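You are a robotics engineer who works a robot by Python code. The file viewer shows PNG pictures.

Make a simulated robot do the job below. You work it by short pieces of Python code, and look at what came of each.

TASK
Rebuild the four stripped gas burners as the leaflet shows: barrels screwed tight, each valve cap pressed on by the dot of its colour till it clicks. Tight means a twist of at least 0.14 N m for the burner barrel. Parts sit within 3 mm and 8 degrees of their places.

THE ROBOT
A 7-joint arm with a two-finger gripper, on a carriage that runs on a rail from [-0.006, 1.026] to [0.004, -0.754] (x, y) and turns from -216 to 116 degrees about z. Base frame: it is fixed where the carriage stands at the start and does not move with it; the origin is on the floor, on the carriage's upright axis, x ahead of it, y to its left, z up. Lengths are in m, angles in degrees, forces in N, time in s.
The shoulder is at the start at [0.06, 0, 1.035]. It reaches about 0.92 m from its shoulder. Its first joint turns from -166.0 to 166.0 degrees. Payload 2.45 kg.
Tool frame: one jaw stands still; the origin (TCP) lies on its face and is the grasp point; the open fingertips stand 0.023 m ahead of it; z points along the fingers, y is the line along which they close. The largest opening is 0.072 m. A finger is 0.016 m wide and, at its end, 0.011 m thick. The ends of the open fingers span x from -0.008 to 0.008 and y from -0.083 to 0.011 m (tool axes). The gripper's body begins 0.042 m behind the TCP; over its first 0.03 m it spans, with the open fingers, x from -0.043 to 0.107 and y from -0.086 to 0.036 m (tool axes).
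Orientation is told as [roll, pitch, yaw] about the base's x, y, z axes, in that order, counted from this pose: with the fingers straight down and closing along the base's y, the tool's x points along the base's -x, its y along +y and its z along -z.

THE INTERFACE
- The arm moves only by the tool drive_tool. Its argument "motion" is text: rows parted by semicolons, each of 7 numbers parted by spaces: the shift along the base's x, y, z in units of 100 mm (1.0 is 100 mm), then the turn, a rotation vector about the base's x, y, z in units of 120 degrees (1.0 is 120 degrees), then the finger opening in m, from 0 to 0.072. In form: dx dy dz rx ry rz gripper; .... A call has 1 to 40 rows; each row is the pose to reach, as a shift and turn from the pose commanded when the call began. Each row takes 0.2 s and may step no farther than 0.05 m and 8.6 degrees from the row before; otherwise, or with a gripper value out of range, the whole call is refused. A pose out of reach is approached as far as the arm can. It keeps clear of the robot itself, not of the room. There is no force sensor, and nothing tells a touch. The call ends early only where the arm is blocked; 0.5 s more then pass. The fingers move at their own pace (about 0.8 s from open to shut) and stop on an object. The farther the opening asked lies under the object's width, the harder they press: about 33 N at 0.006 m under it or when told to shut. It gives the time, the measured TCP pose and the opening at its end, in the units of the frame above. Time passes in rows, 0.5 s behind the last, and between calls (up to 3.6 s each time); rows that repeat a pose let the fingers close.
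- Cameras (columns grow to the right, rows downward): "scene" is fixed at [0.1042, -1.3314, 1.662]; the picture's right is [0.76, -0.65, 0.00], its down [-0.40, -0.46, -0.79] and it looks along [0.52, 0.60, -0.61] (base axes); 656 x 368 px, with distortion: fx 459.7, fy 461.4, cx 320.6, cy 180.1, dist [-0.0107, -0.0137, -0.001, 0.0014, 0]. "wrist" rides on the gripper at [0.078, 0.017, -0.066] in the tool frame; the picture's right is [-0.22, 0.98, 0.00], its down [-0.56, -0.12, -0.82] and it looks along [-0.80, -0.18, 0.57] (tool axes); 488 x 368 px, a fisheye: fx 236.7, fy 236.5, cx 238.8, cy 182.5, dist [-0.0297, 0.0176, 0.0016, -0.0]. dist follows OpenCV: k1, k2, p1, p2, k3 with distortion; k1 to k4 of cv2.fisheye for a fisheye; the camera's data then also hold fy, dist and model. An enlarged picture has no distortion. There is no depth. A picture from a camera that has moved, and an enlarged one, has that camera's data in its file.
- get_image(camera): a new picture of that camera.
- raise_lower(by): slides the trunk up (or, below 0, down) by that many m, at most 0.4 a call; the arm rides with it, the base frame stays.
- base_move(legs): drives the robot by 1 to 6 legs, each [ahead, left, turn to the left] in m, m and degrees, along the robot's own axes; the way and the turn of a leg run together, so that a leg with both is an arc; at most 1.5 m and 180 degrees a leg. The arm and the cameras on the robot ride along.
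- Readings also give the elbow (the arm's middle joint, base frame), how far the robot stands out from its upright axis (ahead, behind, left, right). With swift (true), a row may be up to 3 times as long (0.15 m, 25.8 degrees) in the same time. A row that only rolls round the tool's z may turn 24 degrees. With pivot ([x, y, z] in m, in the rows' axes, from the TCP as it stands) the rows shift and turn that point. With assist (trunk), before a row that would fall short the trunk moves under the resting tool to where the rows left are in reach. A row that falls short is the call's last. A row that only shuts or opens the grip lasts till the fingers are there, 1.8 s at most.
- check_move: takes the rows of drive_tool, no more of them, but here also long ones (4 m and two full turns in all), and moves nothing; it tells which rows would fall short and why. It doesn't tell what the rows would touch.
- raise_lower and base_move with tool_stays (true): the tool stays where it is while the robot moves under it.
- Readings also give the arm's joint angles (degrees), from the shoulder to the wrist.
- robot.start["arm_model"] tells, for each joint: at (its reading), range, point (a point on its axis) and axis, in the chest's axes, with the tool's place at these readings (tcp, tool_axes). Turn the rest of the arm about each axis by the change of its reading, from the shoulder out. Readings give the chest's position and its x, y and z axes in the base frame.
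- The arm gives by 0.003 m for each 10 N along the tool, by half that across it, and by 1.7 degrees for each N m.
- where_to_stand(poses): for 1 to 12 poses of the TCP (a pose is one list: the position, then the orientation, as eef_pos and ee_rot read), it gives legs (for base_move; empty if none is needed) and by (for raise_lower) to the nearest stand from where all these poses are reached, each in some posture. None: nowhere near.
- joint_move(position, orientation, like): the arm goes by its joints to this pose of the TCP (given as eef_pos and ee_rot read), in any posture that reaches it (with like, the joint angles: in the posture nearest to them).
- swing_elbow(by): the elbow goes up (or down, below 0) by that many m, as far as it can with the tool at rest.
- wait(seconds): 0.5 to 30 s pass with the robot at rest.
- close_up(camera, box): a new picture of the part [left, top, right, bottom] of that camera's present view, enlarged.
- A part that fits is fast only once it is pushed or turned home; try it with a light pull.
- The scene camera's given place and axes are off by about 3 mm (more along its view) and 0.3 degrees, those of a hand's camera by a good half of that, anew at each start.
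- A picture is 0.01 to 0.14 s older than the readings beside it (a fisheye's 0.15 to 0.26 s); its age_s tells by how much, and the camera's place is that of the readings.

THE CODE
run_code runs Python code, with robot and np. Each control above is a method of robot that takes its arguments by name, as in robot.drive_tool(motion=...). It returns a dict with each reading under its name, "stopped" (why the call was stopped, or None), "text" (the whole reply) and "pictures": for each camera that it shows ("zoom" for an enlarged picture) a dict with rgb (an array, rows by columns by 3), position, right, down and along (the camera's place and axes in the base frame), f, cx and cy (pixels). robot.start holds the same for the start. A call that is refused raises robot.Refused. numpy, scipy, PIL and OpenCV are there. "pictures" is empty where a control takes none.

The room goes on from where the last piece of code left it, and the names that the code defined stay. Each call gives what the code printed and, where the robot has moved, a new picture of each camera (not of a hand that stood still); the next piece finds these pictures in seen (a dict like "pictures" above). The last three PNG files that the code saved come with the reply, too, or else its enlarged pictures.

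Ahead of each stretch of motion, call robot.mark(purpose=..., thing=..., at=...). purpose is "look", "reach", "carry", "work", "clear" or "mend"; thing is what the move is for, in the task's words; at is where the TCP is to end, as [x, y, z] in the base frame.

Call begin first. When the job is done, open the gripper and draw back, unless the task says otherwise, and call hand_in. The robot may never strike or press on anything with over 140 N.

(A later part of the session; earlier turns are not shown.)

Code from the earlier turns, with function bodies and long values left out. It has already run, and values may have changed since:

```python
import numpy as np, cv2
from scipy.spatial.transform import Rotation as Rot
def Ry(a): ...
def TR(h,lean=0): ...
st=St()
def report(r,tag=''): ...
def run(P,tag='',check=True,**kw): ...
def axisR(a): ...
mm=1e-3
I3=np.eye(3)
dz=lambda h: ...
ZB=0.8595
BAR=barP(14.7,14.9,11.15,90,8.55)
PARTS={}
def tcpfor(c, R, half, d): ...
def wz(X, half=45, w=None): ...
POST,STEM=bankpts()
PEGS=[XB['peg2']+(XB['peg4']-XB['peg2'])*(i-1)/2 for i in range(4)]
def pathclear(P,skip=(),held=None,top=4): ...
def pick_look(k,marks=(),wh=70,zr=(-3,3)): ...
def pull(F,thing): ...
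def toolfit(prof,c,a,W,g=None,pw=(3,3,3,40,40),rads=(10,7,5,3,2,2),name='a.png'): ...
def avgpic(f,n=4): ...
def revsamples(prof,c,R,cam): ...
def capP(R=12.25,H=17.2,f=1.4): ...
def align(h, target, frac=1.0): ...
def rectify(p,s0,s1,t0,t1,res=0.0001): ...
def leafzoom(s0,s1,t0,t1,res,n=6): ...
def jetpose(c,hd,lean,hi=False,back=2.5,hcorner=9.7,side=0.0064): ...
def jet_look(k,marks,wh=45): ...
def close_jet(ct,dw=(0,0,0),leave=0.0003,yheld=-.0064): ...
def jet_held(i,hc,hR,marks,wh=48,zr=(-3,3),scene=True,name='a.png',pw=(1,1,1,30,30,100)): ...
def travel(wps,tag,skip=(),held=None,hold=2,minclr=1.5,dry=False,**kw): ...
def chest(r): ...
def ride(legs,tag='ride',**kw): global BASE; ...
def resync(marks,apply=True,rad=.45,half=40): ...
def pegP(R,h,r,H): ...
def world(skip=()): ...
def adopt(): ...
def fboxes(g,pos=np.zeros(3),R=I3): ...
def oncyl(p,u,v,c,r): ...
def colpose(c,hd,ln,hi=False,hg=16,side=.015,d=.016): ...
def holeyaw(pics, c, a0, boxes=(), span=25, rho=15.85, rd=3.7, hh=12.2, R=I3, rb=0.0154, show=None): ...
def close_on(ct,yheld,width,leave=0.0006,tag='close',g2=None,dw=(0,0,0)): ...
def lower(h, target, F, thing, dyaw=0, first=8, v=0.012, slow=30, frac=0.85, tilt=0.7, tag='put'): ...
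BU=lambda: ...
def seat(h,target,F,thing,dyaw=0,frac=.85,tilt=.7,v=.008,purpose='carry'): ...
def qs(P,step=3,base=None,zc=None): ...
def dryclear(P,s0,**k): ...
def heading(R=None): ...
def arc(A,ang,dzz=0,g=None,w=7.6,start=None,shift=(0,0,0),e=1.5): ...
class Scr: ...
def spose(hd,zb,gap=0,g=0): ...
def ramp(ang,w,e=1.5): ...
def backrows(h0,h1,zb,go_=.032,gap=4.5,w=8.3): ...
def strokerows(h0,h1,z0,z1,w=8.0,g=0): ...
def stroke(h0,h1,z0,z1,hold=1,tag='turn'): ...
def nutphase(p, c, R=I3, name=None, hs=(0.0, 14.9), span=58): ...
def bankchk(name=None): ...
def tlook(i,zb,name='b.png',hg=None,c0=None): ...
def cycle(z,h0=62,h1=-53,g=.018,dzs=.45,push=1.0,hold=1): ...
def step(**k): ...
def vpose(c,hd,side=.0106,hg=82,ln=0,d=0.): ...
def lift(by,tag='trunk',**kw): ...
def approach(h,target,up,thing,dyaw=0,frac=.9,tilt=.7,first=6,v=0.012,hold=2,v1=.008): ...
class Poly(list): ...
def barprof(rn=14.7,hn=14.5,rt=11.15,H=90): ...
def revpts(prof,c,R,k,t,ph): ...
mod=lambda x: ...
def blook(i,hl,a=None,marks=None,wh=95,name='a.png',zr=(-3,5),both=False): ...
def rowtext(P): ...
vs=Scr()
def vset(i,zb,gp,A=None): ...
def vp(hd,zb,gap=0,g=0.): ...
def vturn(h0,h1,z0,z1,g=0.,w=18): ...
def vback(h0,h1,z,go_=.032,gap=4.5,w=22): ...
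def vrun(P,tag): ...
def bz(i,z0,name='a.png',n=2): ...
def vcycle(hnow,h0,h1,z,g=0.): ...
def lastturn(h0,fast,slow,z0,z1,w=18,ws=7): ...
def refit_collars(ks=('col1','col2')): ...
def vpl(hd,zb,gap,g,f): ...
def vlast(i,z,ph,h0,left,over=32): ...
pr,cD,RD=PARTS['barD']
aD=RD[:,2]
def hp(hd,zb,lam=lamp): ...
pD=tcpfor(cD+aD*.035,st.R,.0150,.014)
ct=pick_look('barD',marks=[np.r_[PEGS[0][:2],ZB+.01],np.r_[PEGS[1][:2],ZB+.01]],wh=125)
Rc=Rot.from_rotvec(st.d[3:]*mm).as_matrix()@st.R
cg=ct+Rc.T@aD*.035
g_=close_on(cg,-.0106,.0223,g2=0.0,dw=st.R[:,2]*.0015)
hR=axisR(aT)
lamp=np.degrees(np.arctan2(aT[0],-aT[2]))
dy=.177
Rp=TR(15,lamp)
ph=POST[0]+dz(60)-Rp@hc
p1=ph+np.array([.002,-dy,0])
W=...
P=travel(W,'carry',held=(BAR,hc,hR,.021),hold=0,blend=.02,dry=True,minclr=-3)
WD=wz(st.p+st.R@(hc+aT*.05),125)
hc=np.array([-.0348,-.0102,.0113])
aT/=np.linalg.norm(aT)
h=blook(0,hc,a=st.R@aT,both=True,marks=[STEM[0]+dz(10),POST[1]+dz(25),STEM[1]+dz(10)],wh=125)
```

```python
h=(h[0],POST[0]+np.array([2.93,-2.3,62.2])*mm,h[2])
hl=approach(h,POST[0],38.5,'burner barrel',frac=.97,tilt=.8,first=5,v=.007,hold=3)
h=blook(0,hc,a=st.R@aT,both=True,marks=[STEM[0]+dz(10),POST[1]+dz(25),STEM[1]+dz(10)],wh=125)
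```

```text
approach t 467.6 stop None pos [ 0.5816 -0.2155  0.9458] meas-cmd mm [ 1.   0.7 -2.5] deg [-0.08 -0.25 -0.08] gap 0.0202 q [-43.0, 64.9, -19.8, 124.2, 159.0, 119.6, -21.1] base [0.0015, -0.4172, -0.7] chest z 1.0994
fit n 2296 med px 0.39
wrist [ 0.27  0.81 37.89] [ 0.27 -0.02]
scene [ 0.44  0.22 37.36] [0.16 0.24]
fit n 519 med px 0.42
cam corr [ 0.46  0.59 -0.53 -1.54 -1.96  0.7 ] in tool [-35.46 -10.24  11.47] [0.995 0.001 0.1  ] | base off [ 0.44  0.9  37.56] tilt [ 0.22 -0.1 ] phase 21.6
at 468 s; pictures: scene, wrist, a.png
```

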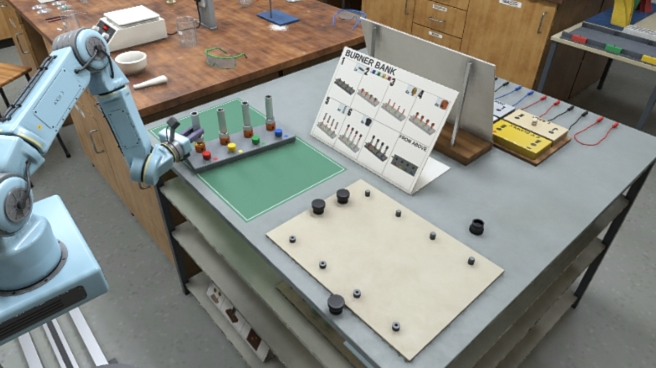

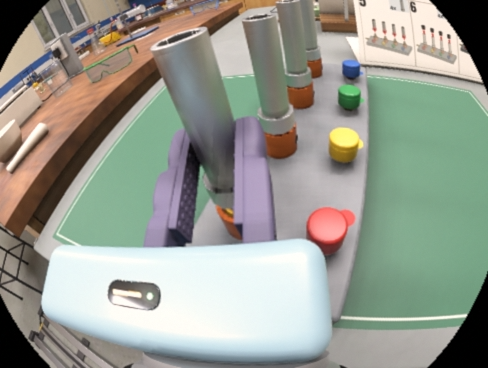

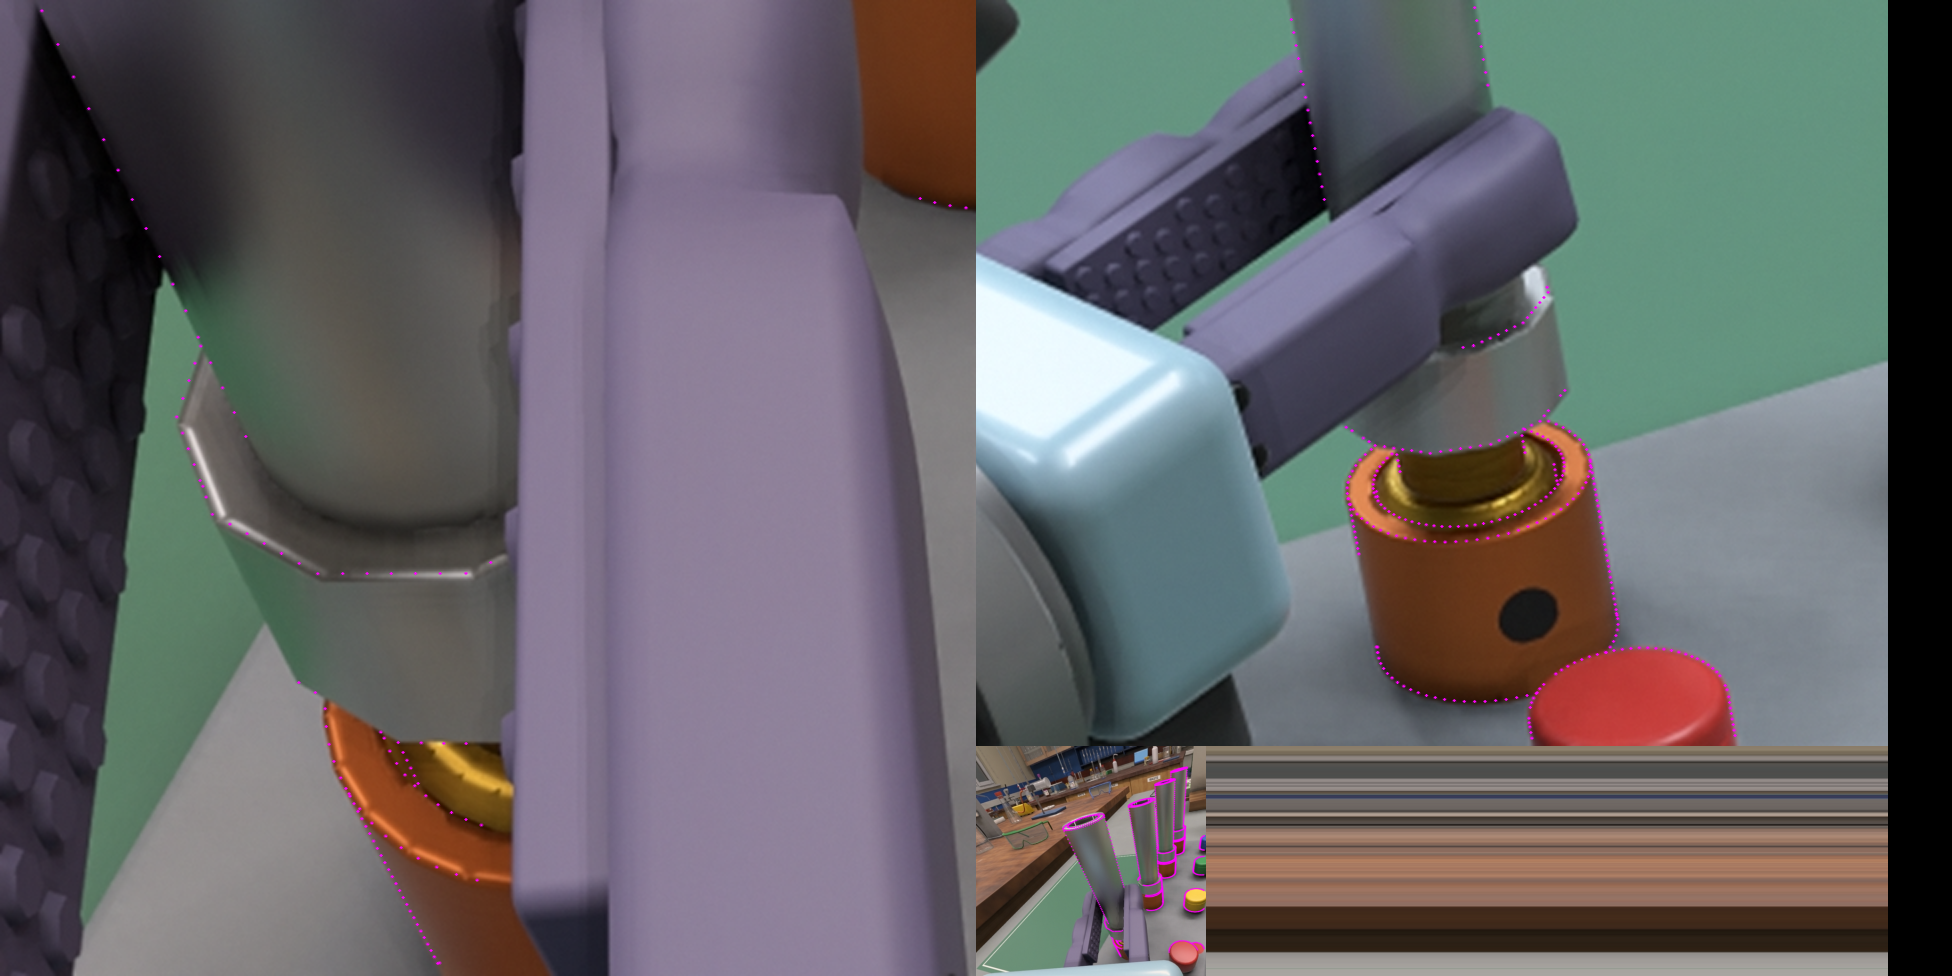

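```python
sh=np.array([-.55,-.85,0])*mm
robot.mark(purpose='carry',thing='burner barrel',at=(st.p+sh-dz(5.5)).tolist())
p0=st.p+sh
run([(p0-dz(z_),st.R,st.g) for z_ in(0,0,.5,1.5,3,4.4,5.3,5.5)],'lower')
h=blook(0,hc+st.R.T@dz(1),a=st.R@aT,both=True,marks=[STEM[0]+dz(10),POST[1]+dz(25),STEM[1]+dz(10)],wh=125)
```

```text
lower t 469.3 stop None pos [ 0.5794 -0.2168  0.9448] meas-cmd mm [-0.7  0.2  2. ] deg [ 0.23 -0.37  0.03] gap 0.0202 q [-35.9, 63.8, -11.6, 124.0, 152.7, 124.6, -31.2] base [0.0015, -0.4172, -0.7] chest z 1.1002
fit n 2393 med px 0.38
wrist [-0.83 -1.74 35.41] [-0.17 -0.45]
scene [-1.12 -1.97 35.43] [-0.02 -0.18]
fit n 520 med px 0.29
cam corr [-0.37 -1.48  1.78  3.16 -5.29  0.05] in tool [-34.76  -9.98  11.02] [0.995 0.    0.097] | base off [-0.99 -1.96 35.51] tilt [-0.18 -0.35] phase 21.3
at 469 s; pictures: scene, wrist, a.png
```

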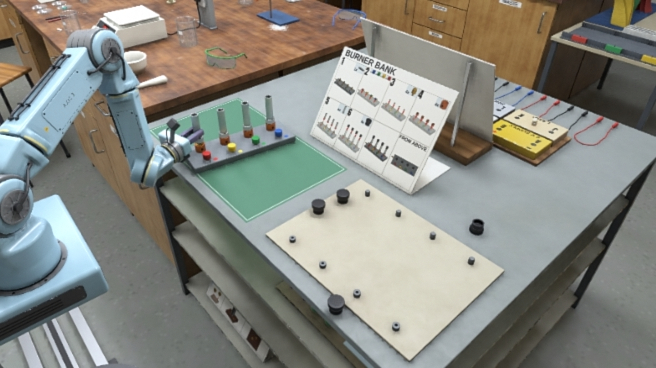

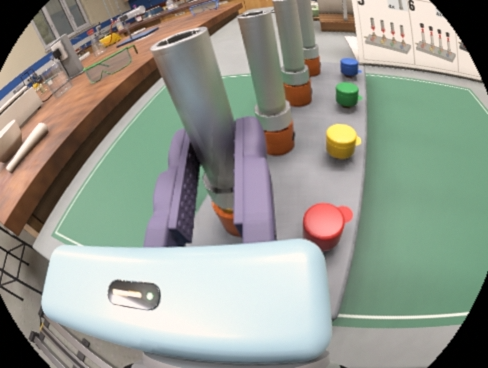

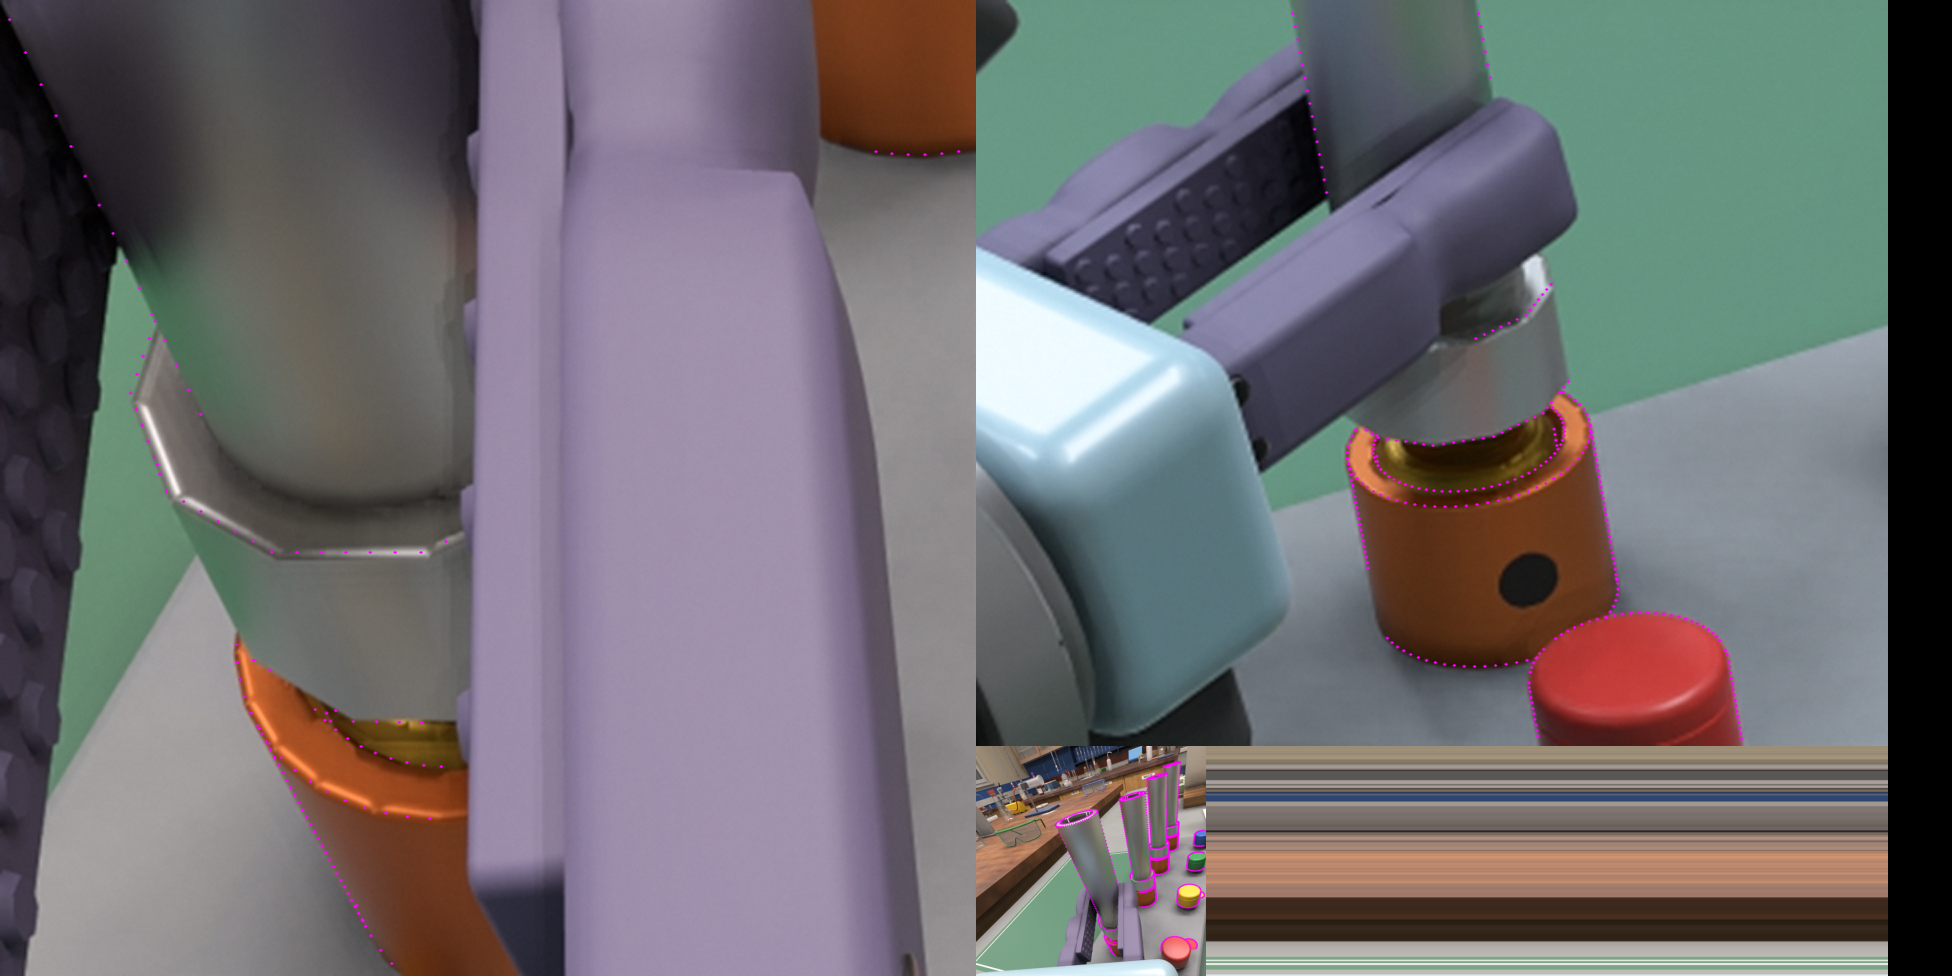

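```python
sh=np.array([.5,.9,0])*mm
robot.mark(purpose='mend',thing='burner barrel',at=(st.p+sh+dz(4.5)).tolist())
p0=st.p.copy()
run([(p0+dz(3),st.R,st.g),(p0+dz(4.5)+sh*.5,st.R,st.g)]+[(p0+dz(4.5)+sh,st.R,st.g)]*4,'lift')
h=blook(0,hc,a=st.R@aT,both=True,marks=[STEM[0]+dz(10),POST[1]+dz(25),STEM[1]+dz(10)],wh=125)
```

```text
lift t 470.6 stop None pos [ 0.5807 -0.2154  0.9454] meas-cmd mm [ 0.1  0.7 -1.9] deg [-0.12 -0.15 -0.18] gap 0.0202 q [-35.8, 63.2, -11.4, 124.2, 152.9, 123.7, -31.3] base [0.0015, -0.4172, -0.7] chest z 1.1002
fit n 2354 med px 0.37
wrist [-0.14 -1.05 37.  ] [0.26 0.01]
scene [-0.43 -1.07 37.12] [0.15 0.2 ]
fit n 523 med px 0.31
cam corr [ 0.13 -1.2  -0.38 -2.45 -1.69  0.45] in tool [-34.67 -10.02  11.11] [0.996 0.001 0.094] | base off [-0.33 -1.27 37.39] tilt [-0.13 -0.13] phase 20.4
at 471 s; pictures: scene, wrist, a.png
```

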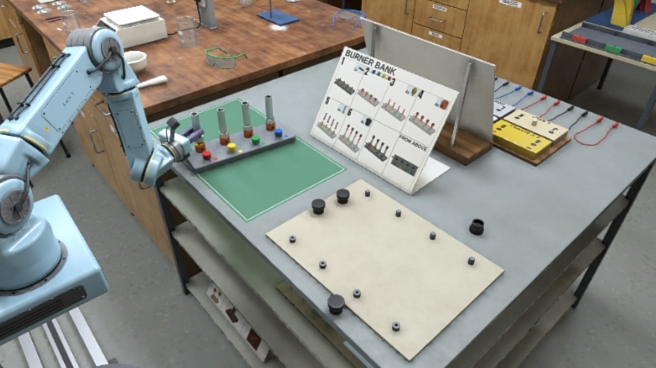

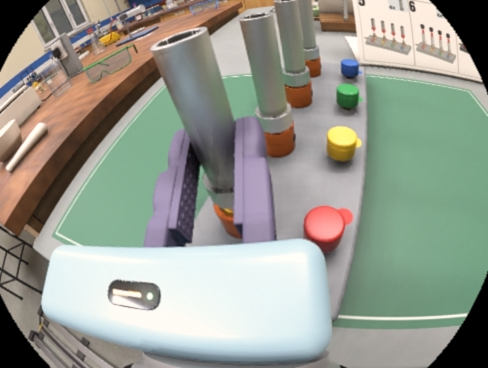

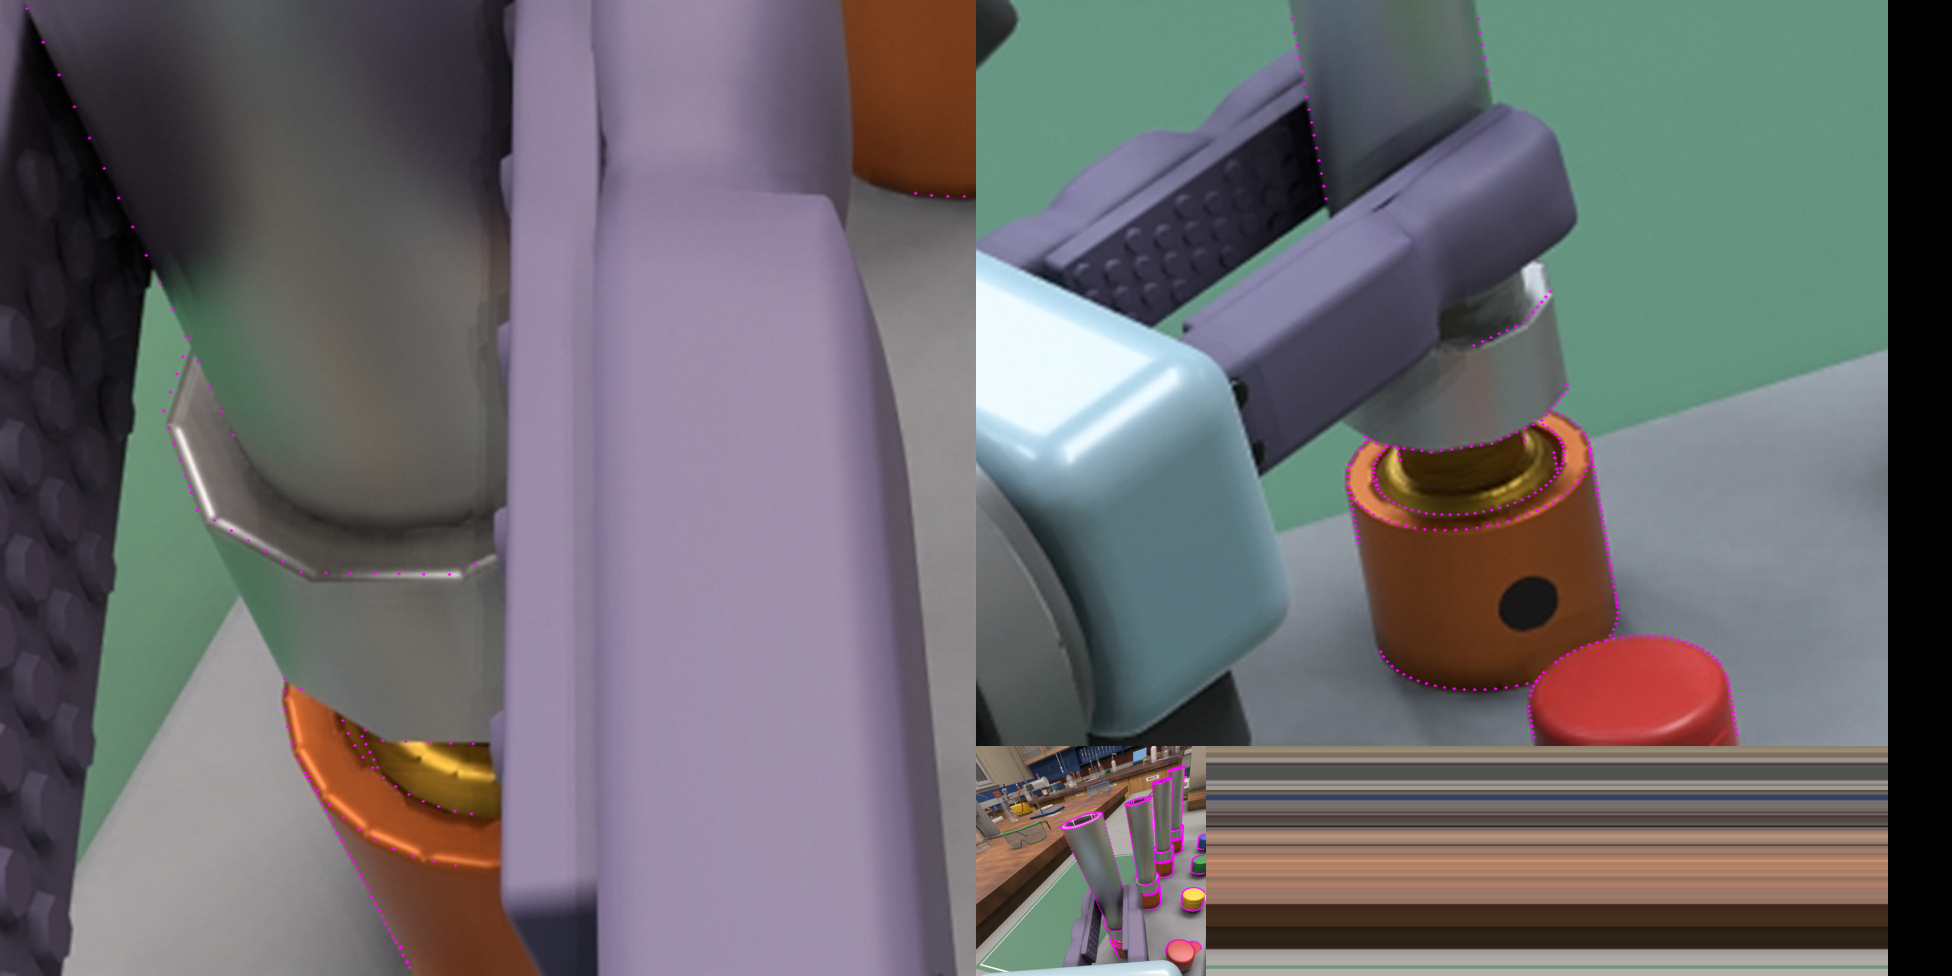

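```python
sh=np.array([.3,1.0,0])*mm
robot.mark(purpose='carry',thing='burner barrel',at=(st.p+sh-dz(5.5)).tolist())
run([(st.p+sh,st.R,st.g)]*2,'shift')
mk=[STEM[0]+dz(10),POST[1]+dz(25),STEM[1]+dz(10)]
h=blook(0,hc,a=st.R@aT,both=True,marks=mk,wh=125);off=h[1]-POST[0]
if np.linalg.norm(off[:2])<.00055:
    p0=st.p-np.r_[off[:2],0]*.4;D=off[2]*1000-31.7
    run([(p0-dz(D*f),st.R,st.g) for f in(.15,.4,.7,.92,1)],'lower')
    h=blook(0,hc+st.R.T@dz(1),a=st.R@aT,both=True,marks=mk,wh=125)
```

```text
shift t 471.1 stop None pos [ 0.5798 -0.2144  0.9455] meas-cmd mm [-1.1  0.7 -1.8] deg [-0.11 -0.15 -0.18] gap 0.0202 q [-35.9, 63.2, -11.3, 124.1, 153.1, 123.6, -31.4] base [0.0015, -0.4172, -0.7] chest z 1.1002
fit n 2344 med px 0.41
wrist [-0.14 -1.03 37.05] [0.35 0.02]
scene [-0.92 -0.57 37.65] [0.06 0.08]
fit n 480 med px 0.47
cam corr [-0.14 -2.31 -0.32 -1.53 -1.52  0.81] in tool [-34.32 -10.17  10.36] [0.996 0.007 0.088] | base off [-1.12 -1.32 37.77] tilt [-0.34 -0.61] phase 9.1
at 471 s; pictures: scene, wrist, a.png
```

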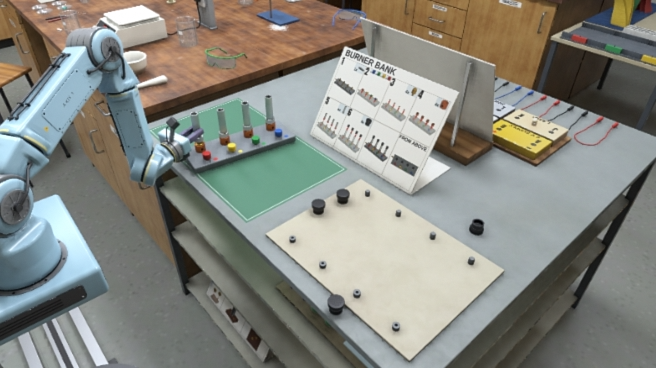

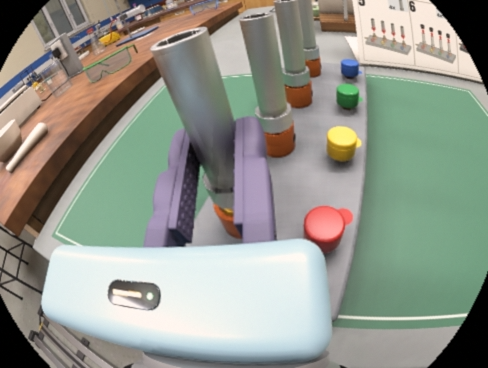

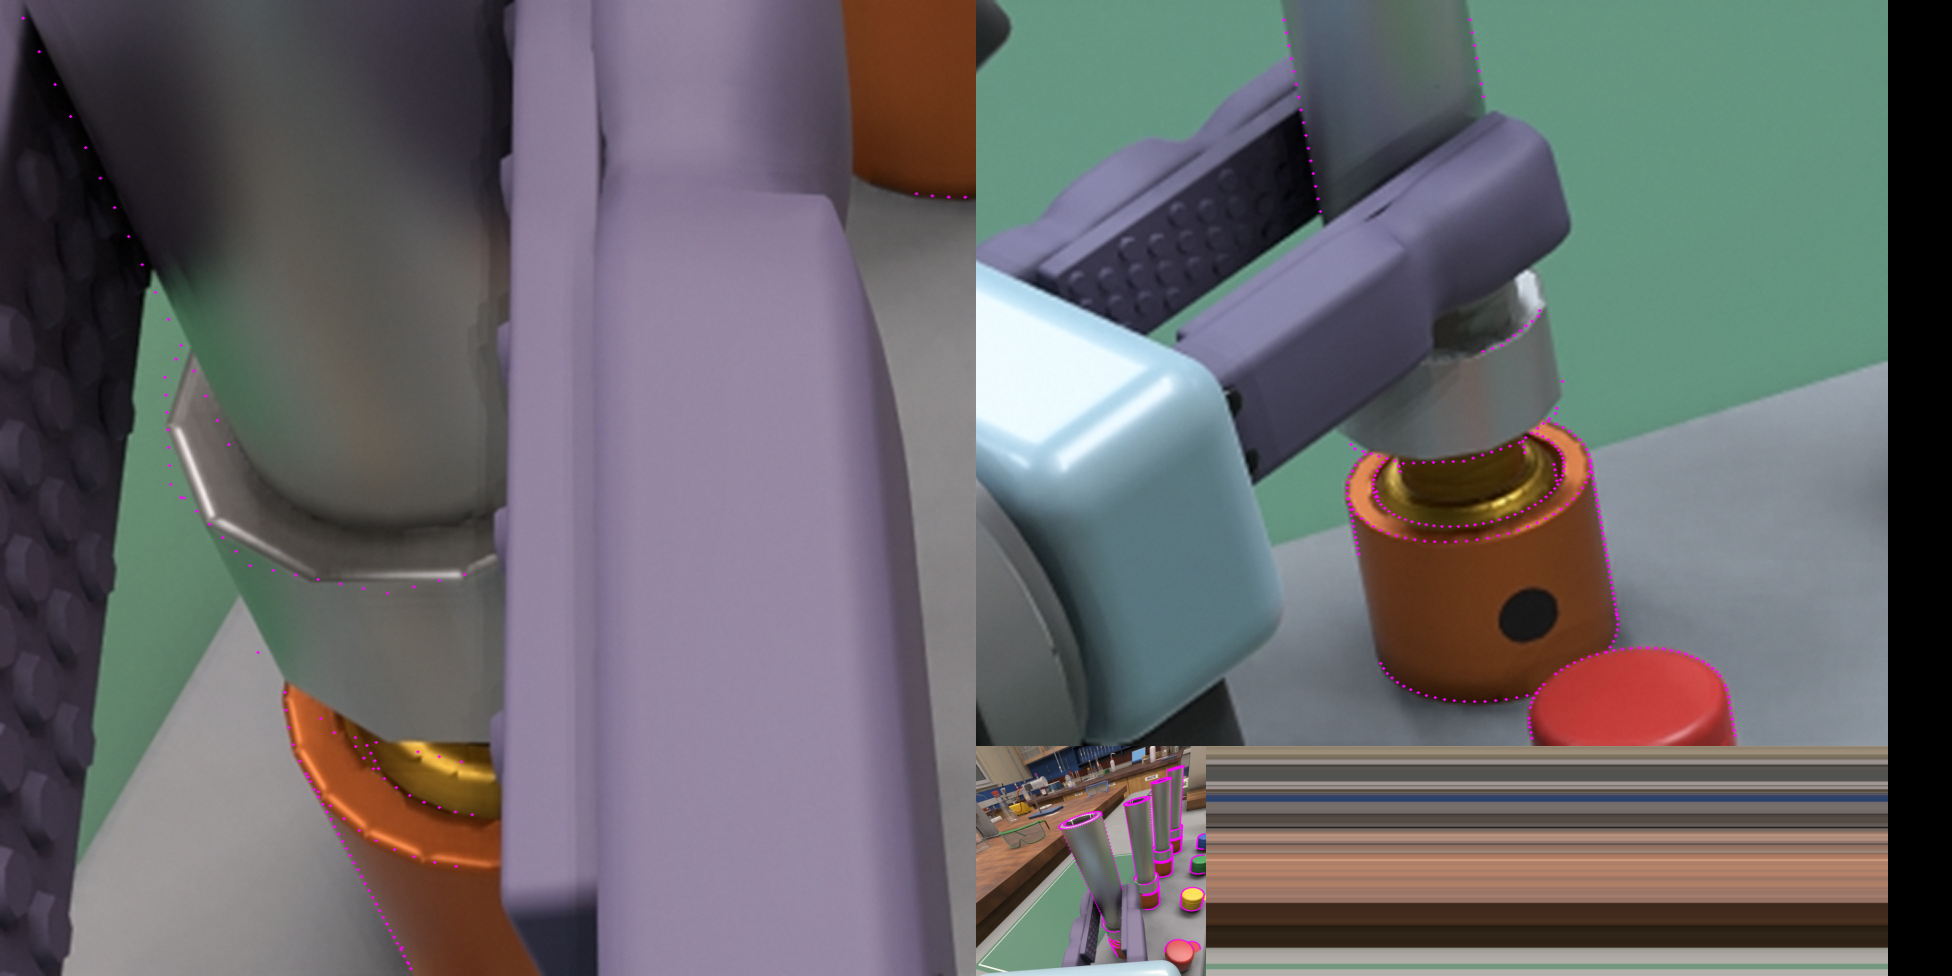

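```python
report(robot.wait(seconds=.5),'wait')
h=blook(0,hc,a=st.R@aT,both=True,marks=mk,wh=125)
```

```text
wait t 471.6 stop None pos [ 0.5799 -0.2145  0.9455] meas-cmd mm [-1.   0.6 -1.8] deg [-0.12 -0.15 -0.08] gap 0.0202 q [-35.9, 63.2, -11.3, 124.1, 153.1, 123.6, -31.4] base [0.0015, -0.4172, -0.7] chest z 1.1002
fit n 2316 med px 0.38
wrist [-0.23  0.47 36.78] [0.38 0.05]
scene [-0.48  0.41 36.97] [0.11 0.16]
fit n 523 med px 0.29
cam corr [-0.25 -0.79 -0.54 -1.86 -1.52  0.77] in tool [-34.69  -9.99  11.07] [0.995 0.001 0.095] | base off [-0.47  0.18 37.22] tilt [-0.07 -0.12] phase 21.1
at 472 s; pictures: scene, wrist, a.png
```

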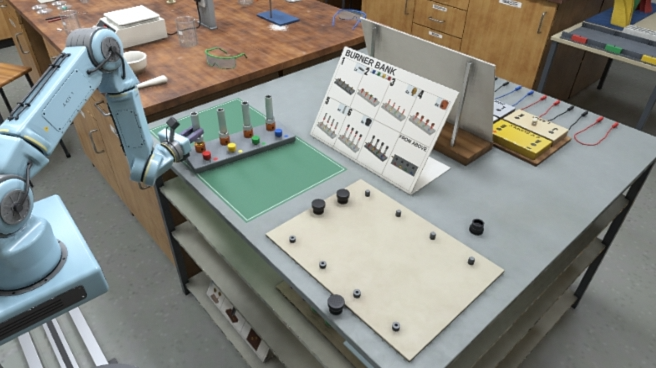

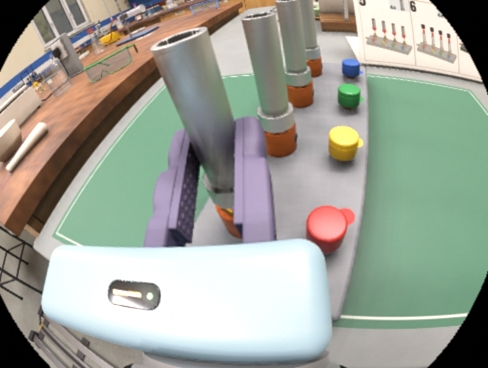

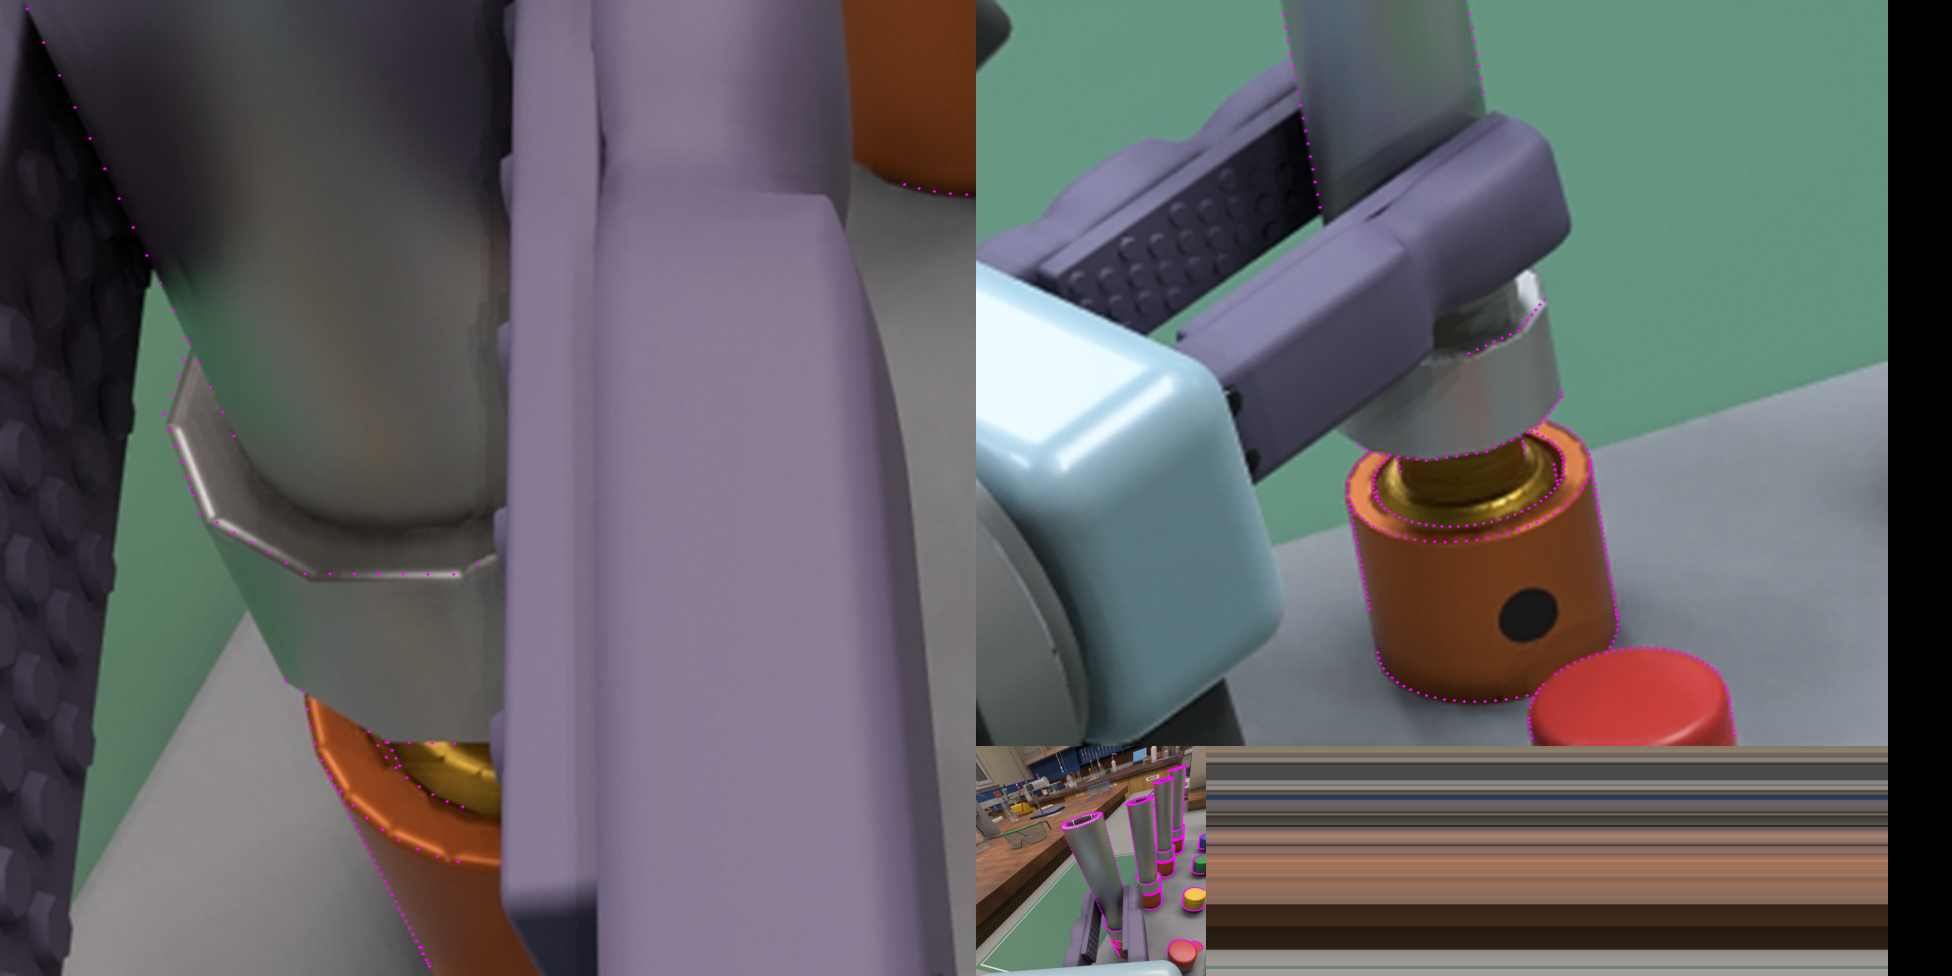

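```python
p0=st.p+np.array([.35,-.15,0])*mm
robot.mark(purpose='carry',thing='burner barrel',at=(p0-dz(5.2)).tolist())
run([(p0-dz(z_),st.R,st.g) for z_ in(.2,.8,2,3.5,4.8,5.2,5.2)],'lower')
h=blook(0,hc+st.R.T@dz(1),a=st.R@aT,both=True,marks=mk,wh=125)
```

```text
lower t 473.1 stop None pos [ 0.5803 -0.2153  0.9406] meas-cmd mm [-0.9 -0.  -1.5] deg [-0.2  -0.07 -0.09] gap 0.0202 q [-35.8, 63.9, -11.3, 123.7, 153.0, 123.9, -31.4] base [0.0015, -0.4172, -0.7] chest z 1.1002
fit n 2318 med px 0.39
wrist [ 0.01 -0.08 32.59] [-0.22 -0.16]
scene [-0.28 -0.27 32.61] [0.05 0.25]
fit n 526 med px 0.29
cam corr [-0.28 -0.93  0.2  -3.29 -1.09  1.03] in tool [-34.7   -9.99  11.19] [0.996 0.    0.092] | base off [-0.08 -0.2  32.66] tilt [-0.21 -0.06] phase 21.6
at 473 s; pictures: scene, wrist, a.png
```

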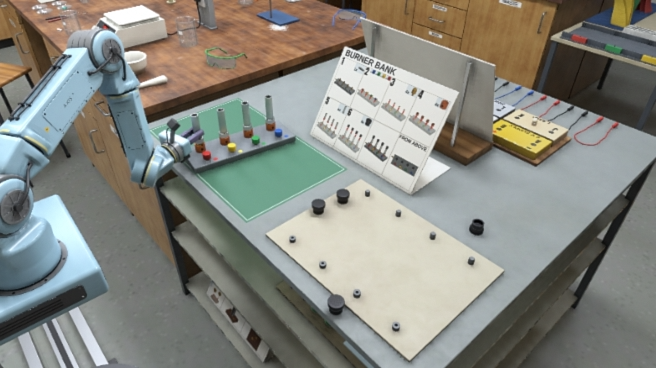

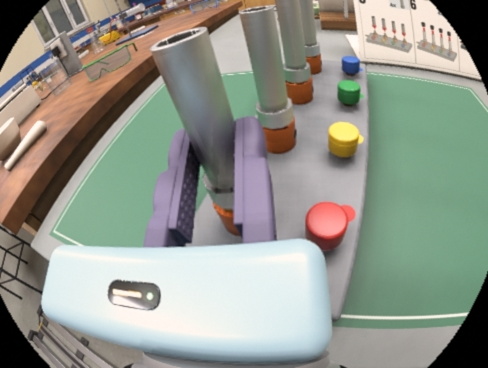

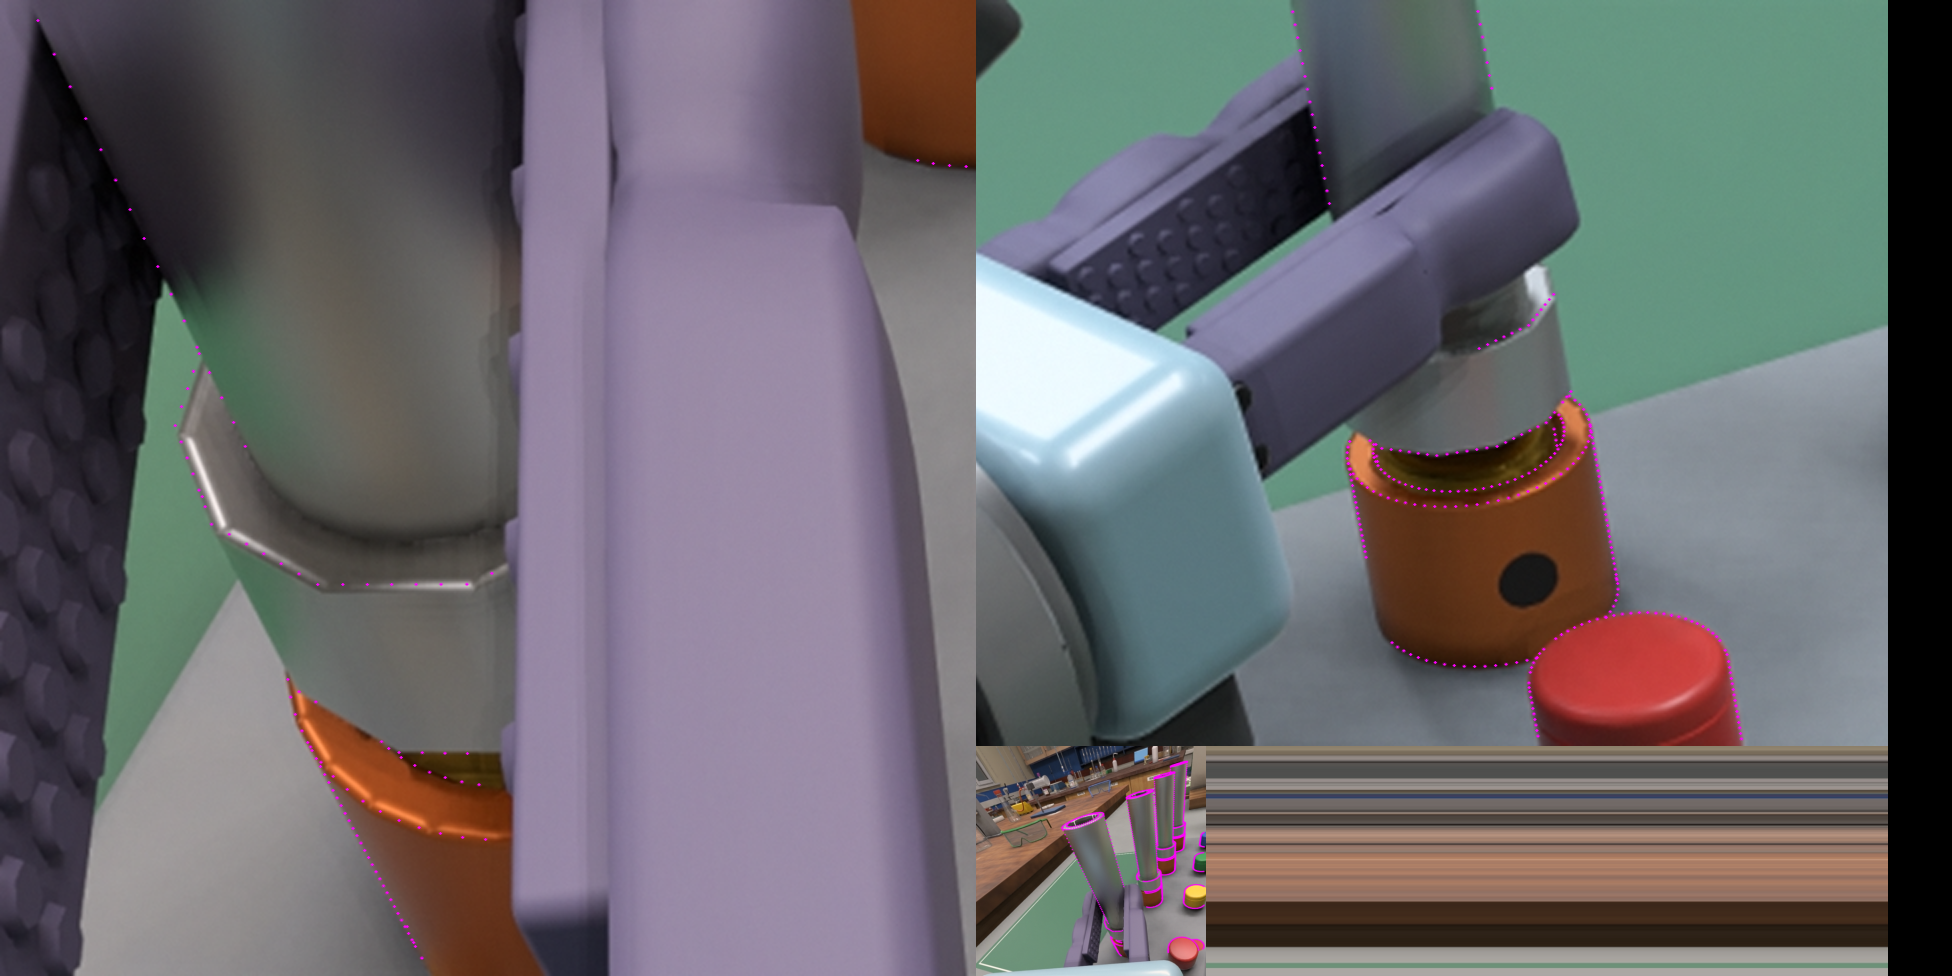

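```python
gpD=hc+aT*.035;ph0=21.6
vset(0,31.8,gpD);vs.ax=st.R@aT;print(vs.h,vs.ax,(vs.A-POST[0])*1000);PARTS.pop('jet1',None)
P=vturn(vs.h,vs.h-45,31.8,30.9,w=6);print(pathclear(P,top=3))
robot.mark(purpose='work',thing='burner barrel',at=P[-1][0].tolist())
run(P+[P[-1]],'turn');vs.now=vs.h-45
h=blook(0,hc+st.R.T@dz(1),a=st.R@aT,marks=mk,wh=125);z,ph=bz(0,32.4,None);x=bankchk()
Rl=vs.R.copy();dl=np.degrees(np.arctan2(-aT[0],-aT[2]));print(dl,Ry(dl).T@aT)
def vpl(hd,zb,gap,g,f,up):
    R=Rot.from_rotvec(vs.ax*np.radians(hd-vs.h)).as_matrix()@Rl@Ry(dl*f);gp=gpD*(1-f)+np.array([0,-.0106,.008])*f
    return (vs.A+vs.ax*(zb-vs.z+40*up)*mm-R@(gp-np.array([0,gap*mm,0])),R,g)
P=[vpl(vs.now,32.2,0,.036,0,0),vpl(vs.now,32.2,5,.036,0,0)]+[vpl(vs.now,32.2,6.5,.036,s,min(1,s*1.5)) for s in ramp(dl,8,2)]
PARTS['bar1']=(BAR,POST[0]+dz(32.5),I3);print(len(P),dryclear(P[1:],P[1]));qs(P,3);print(robot.check_move(motion=rowtext(P))['text'])
```

```text
194.68570562894527 [-0.00256669 -0.0041412   0.99998813] [ 0.10305475  1.07580322 67.44985094]
[(19.6, 'B:bank', 0), (21.4, 'F:post1', 8), (22.5, 'B:nipple', 8)]
turn t 475.4 stop None pos [ 0.574  -0.2005  0.9391] meas-cmd mm [-1.   2.8 -2.1] deg [-0.31  0.05  0.11] gap 0.0202 q [-18.9, 71.0, 31.0, 106.1, 162.9, 158.0, -90.7] base [0.0015, -0.4172, -0.7] chest z 1.1006
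fit n 1270 med px 0.38
fit n 543 med px 0.46
cam corr [-1.19 -2.34  2.3   2.06  1.51 16.53] in tool [-34.94 -10.49  11.99] [0.996 0.003 0.093] | base off [-0.1   0.49 33.6 ] tilt [-0.11 -0.55] phase 9.6
barrel 1 xy [-0.05  0.02] z 32.36 phase 6.0
bank shift mm / turn deg [ 0.02  0.03 -0.  ]
-95.27846002930197 [ 0.  0. -1.]
16 [(3.0, 'F:bar1', 0), (23.8, 'B:nipple', 0), (24.6, 'F:post1', 0), (25.7, 'B:bank', 0), (28.3, 'B:bar1', 6), (33.0, 'F:col1', 0)]
0 [ 0.575 -0.203  0.943] [-19.  71.  31. 106. 163. 157. -90.] 0.0 0.5029 0.036
3 [ 0.572 -0.209  0.949] [-12.  70.  41. 110. 164. 155. -92.] 0.0 0.4866 0.036
6 [ 0.574 -0.211  0.969] [   6.   79.   72.  112.  164.  152. -112.] 0.0 0.4749 0.036
9 [ 0.578 -0.213  0.987] [  13.   92.   96.  108.  164.  159. -136.] 0.0 0.4933 0.036
11 [ 0.581 -0.215  0.993] [  13.  100.  109.  104.  164.  164. -148.] 8.72 0.5181 0.036
12 [ 0.582 -0.215  0.993] [  13.  104.  115.  102.  164.  164. -152.] 21.02 0.5325 0.036
13 [ 0.583 -0.216  0.992] [  12.  108.  121.   99.  164.  164. -155.] 34.14 0.5479 0.036
14 [ 0.584 -0.217  0.992] [  11.  111.  125.   98.  164.  164. -157.] 44.3 0.5597 0.036
15 [ 0.584 -0.217  0.992] [  11.  112.  126.   97.  164.  164. -158.] 47.75 0.5637 0.036
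would fall short: row 12, 13, 14, 15, 16 (row 12: joint 5, 6 at its end (1 is at the shoulder); short by 0.001 m and 6.0 degrees; another posture of the arm reaches the last pose; with assist the robot looks for a place from which the rows are in reach)
at 475 s; pictures: scene, wrist, a.png
```

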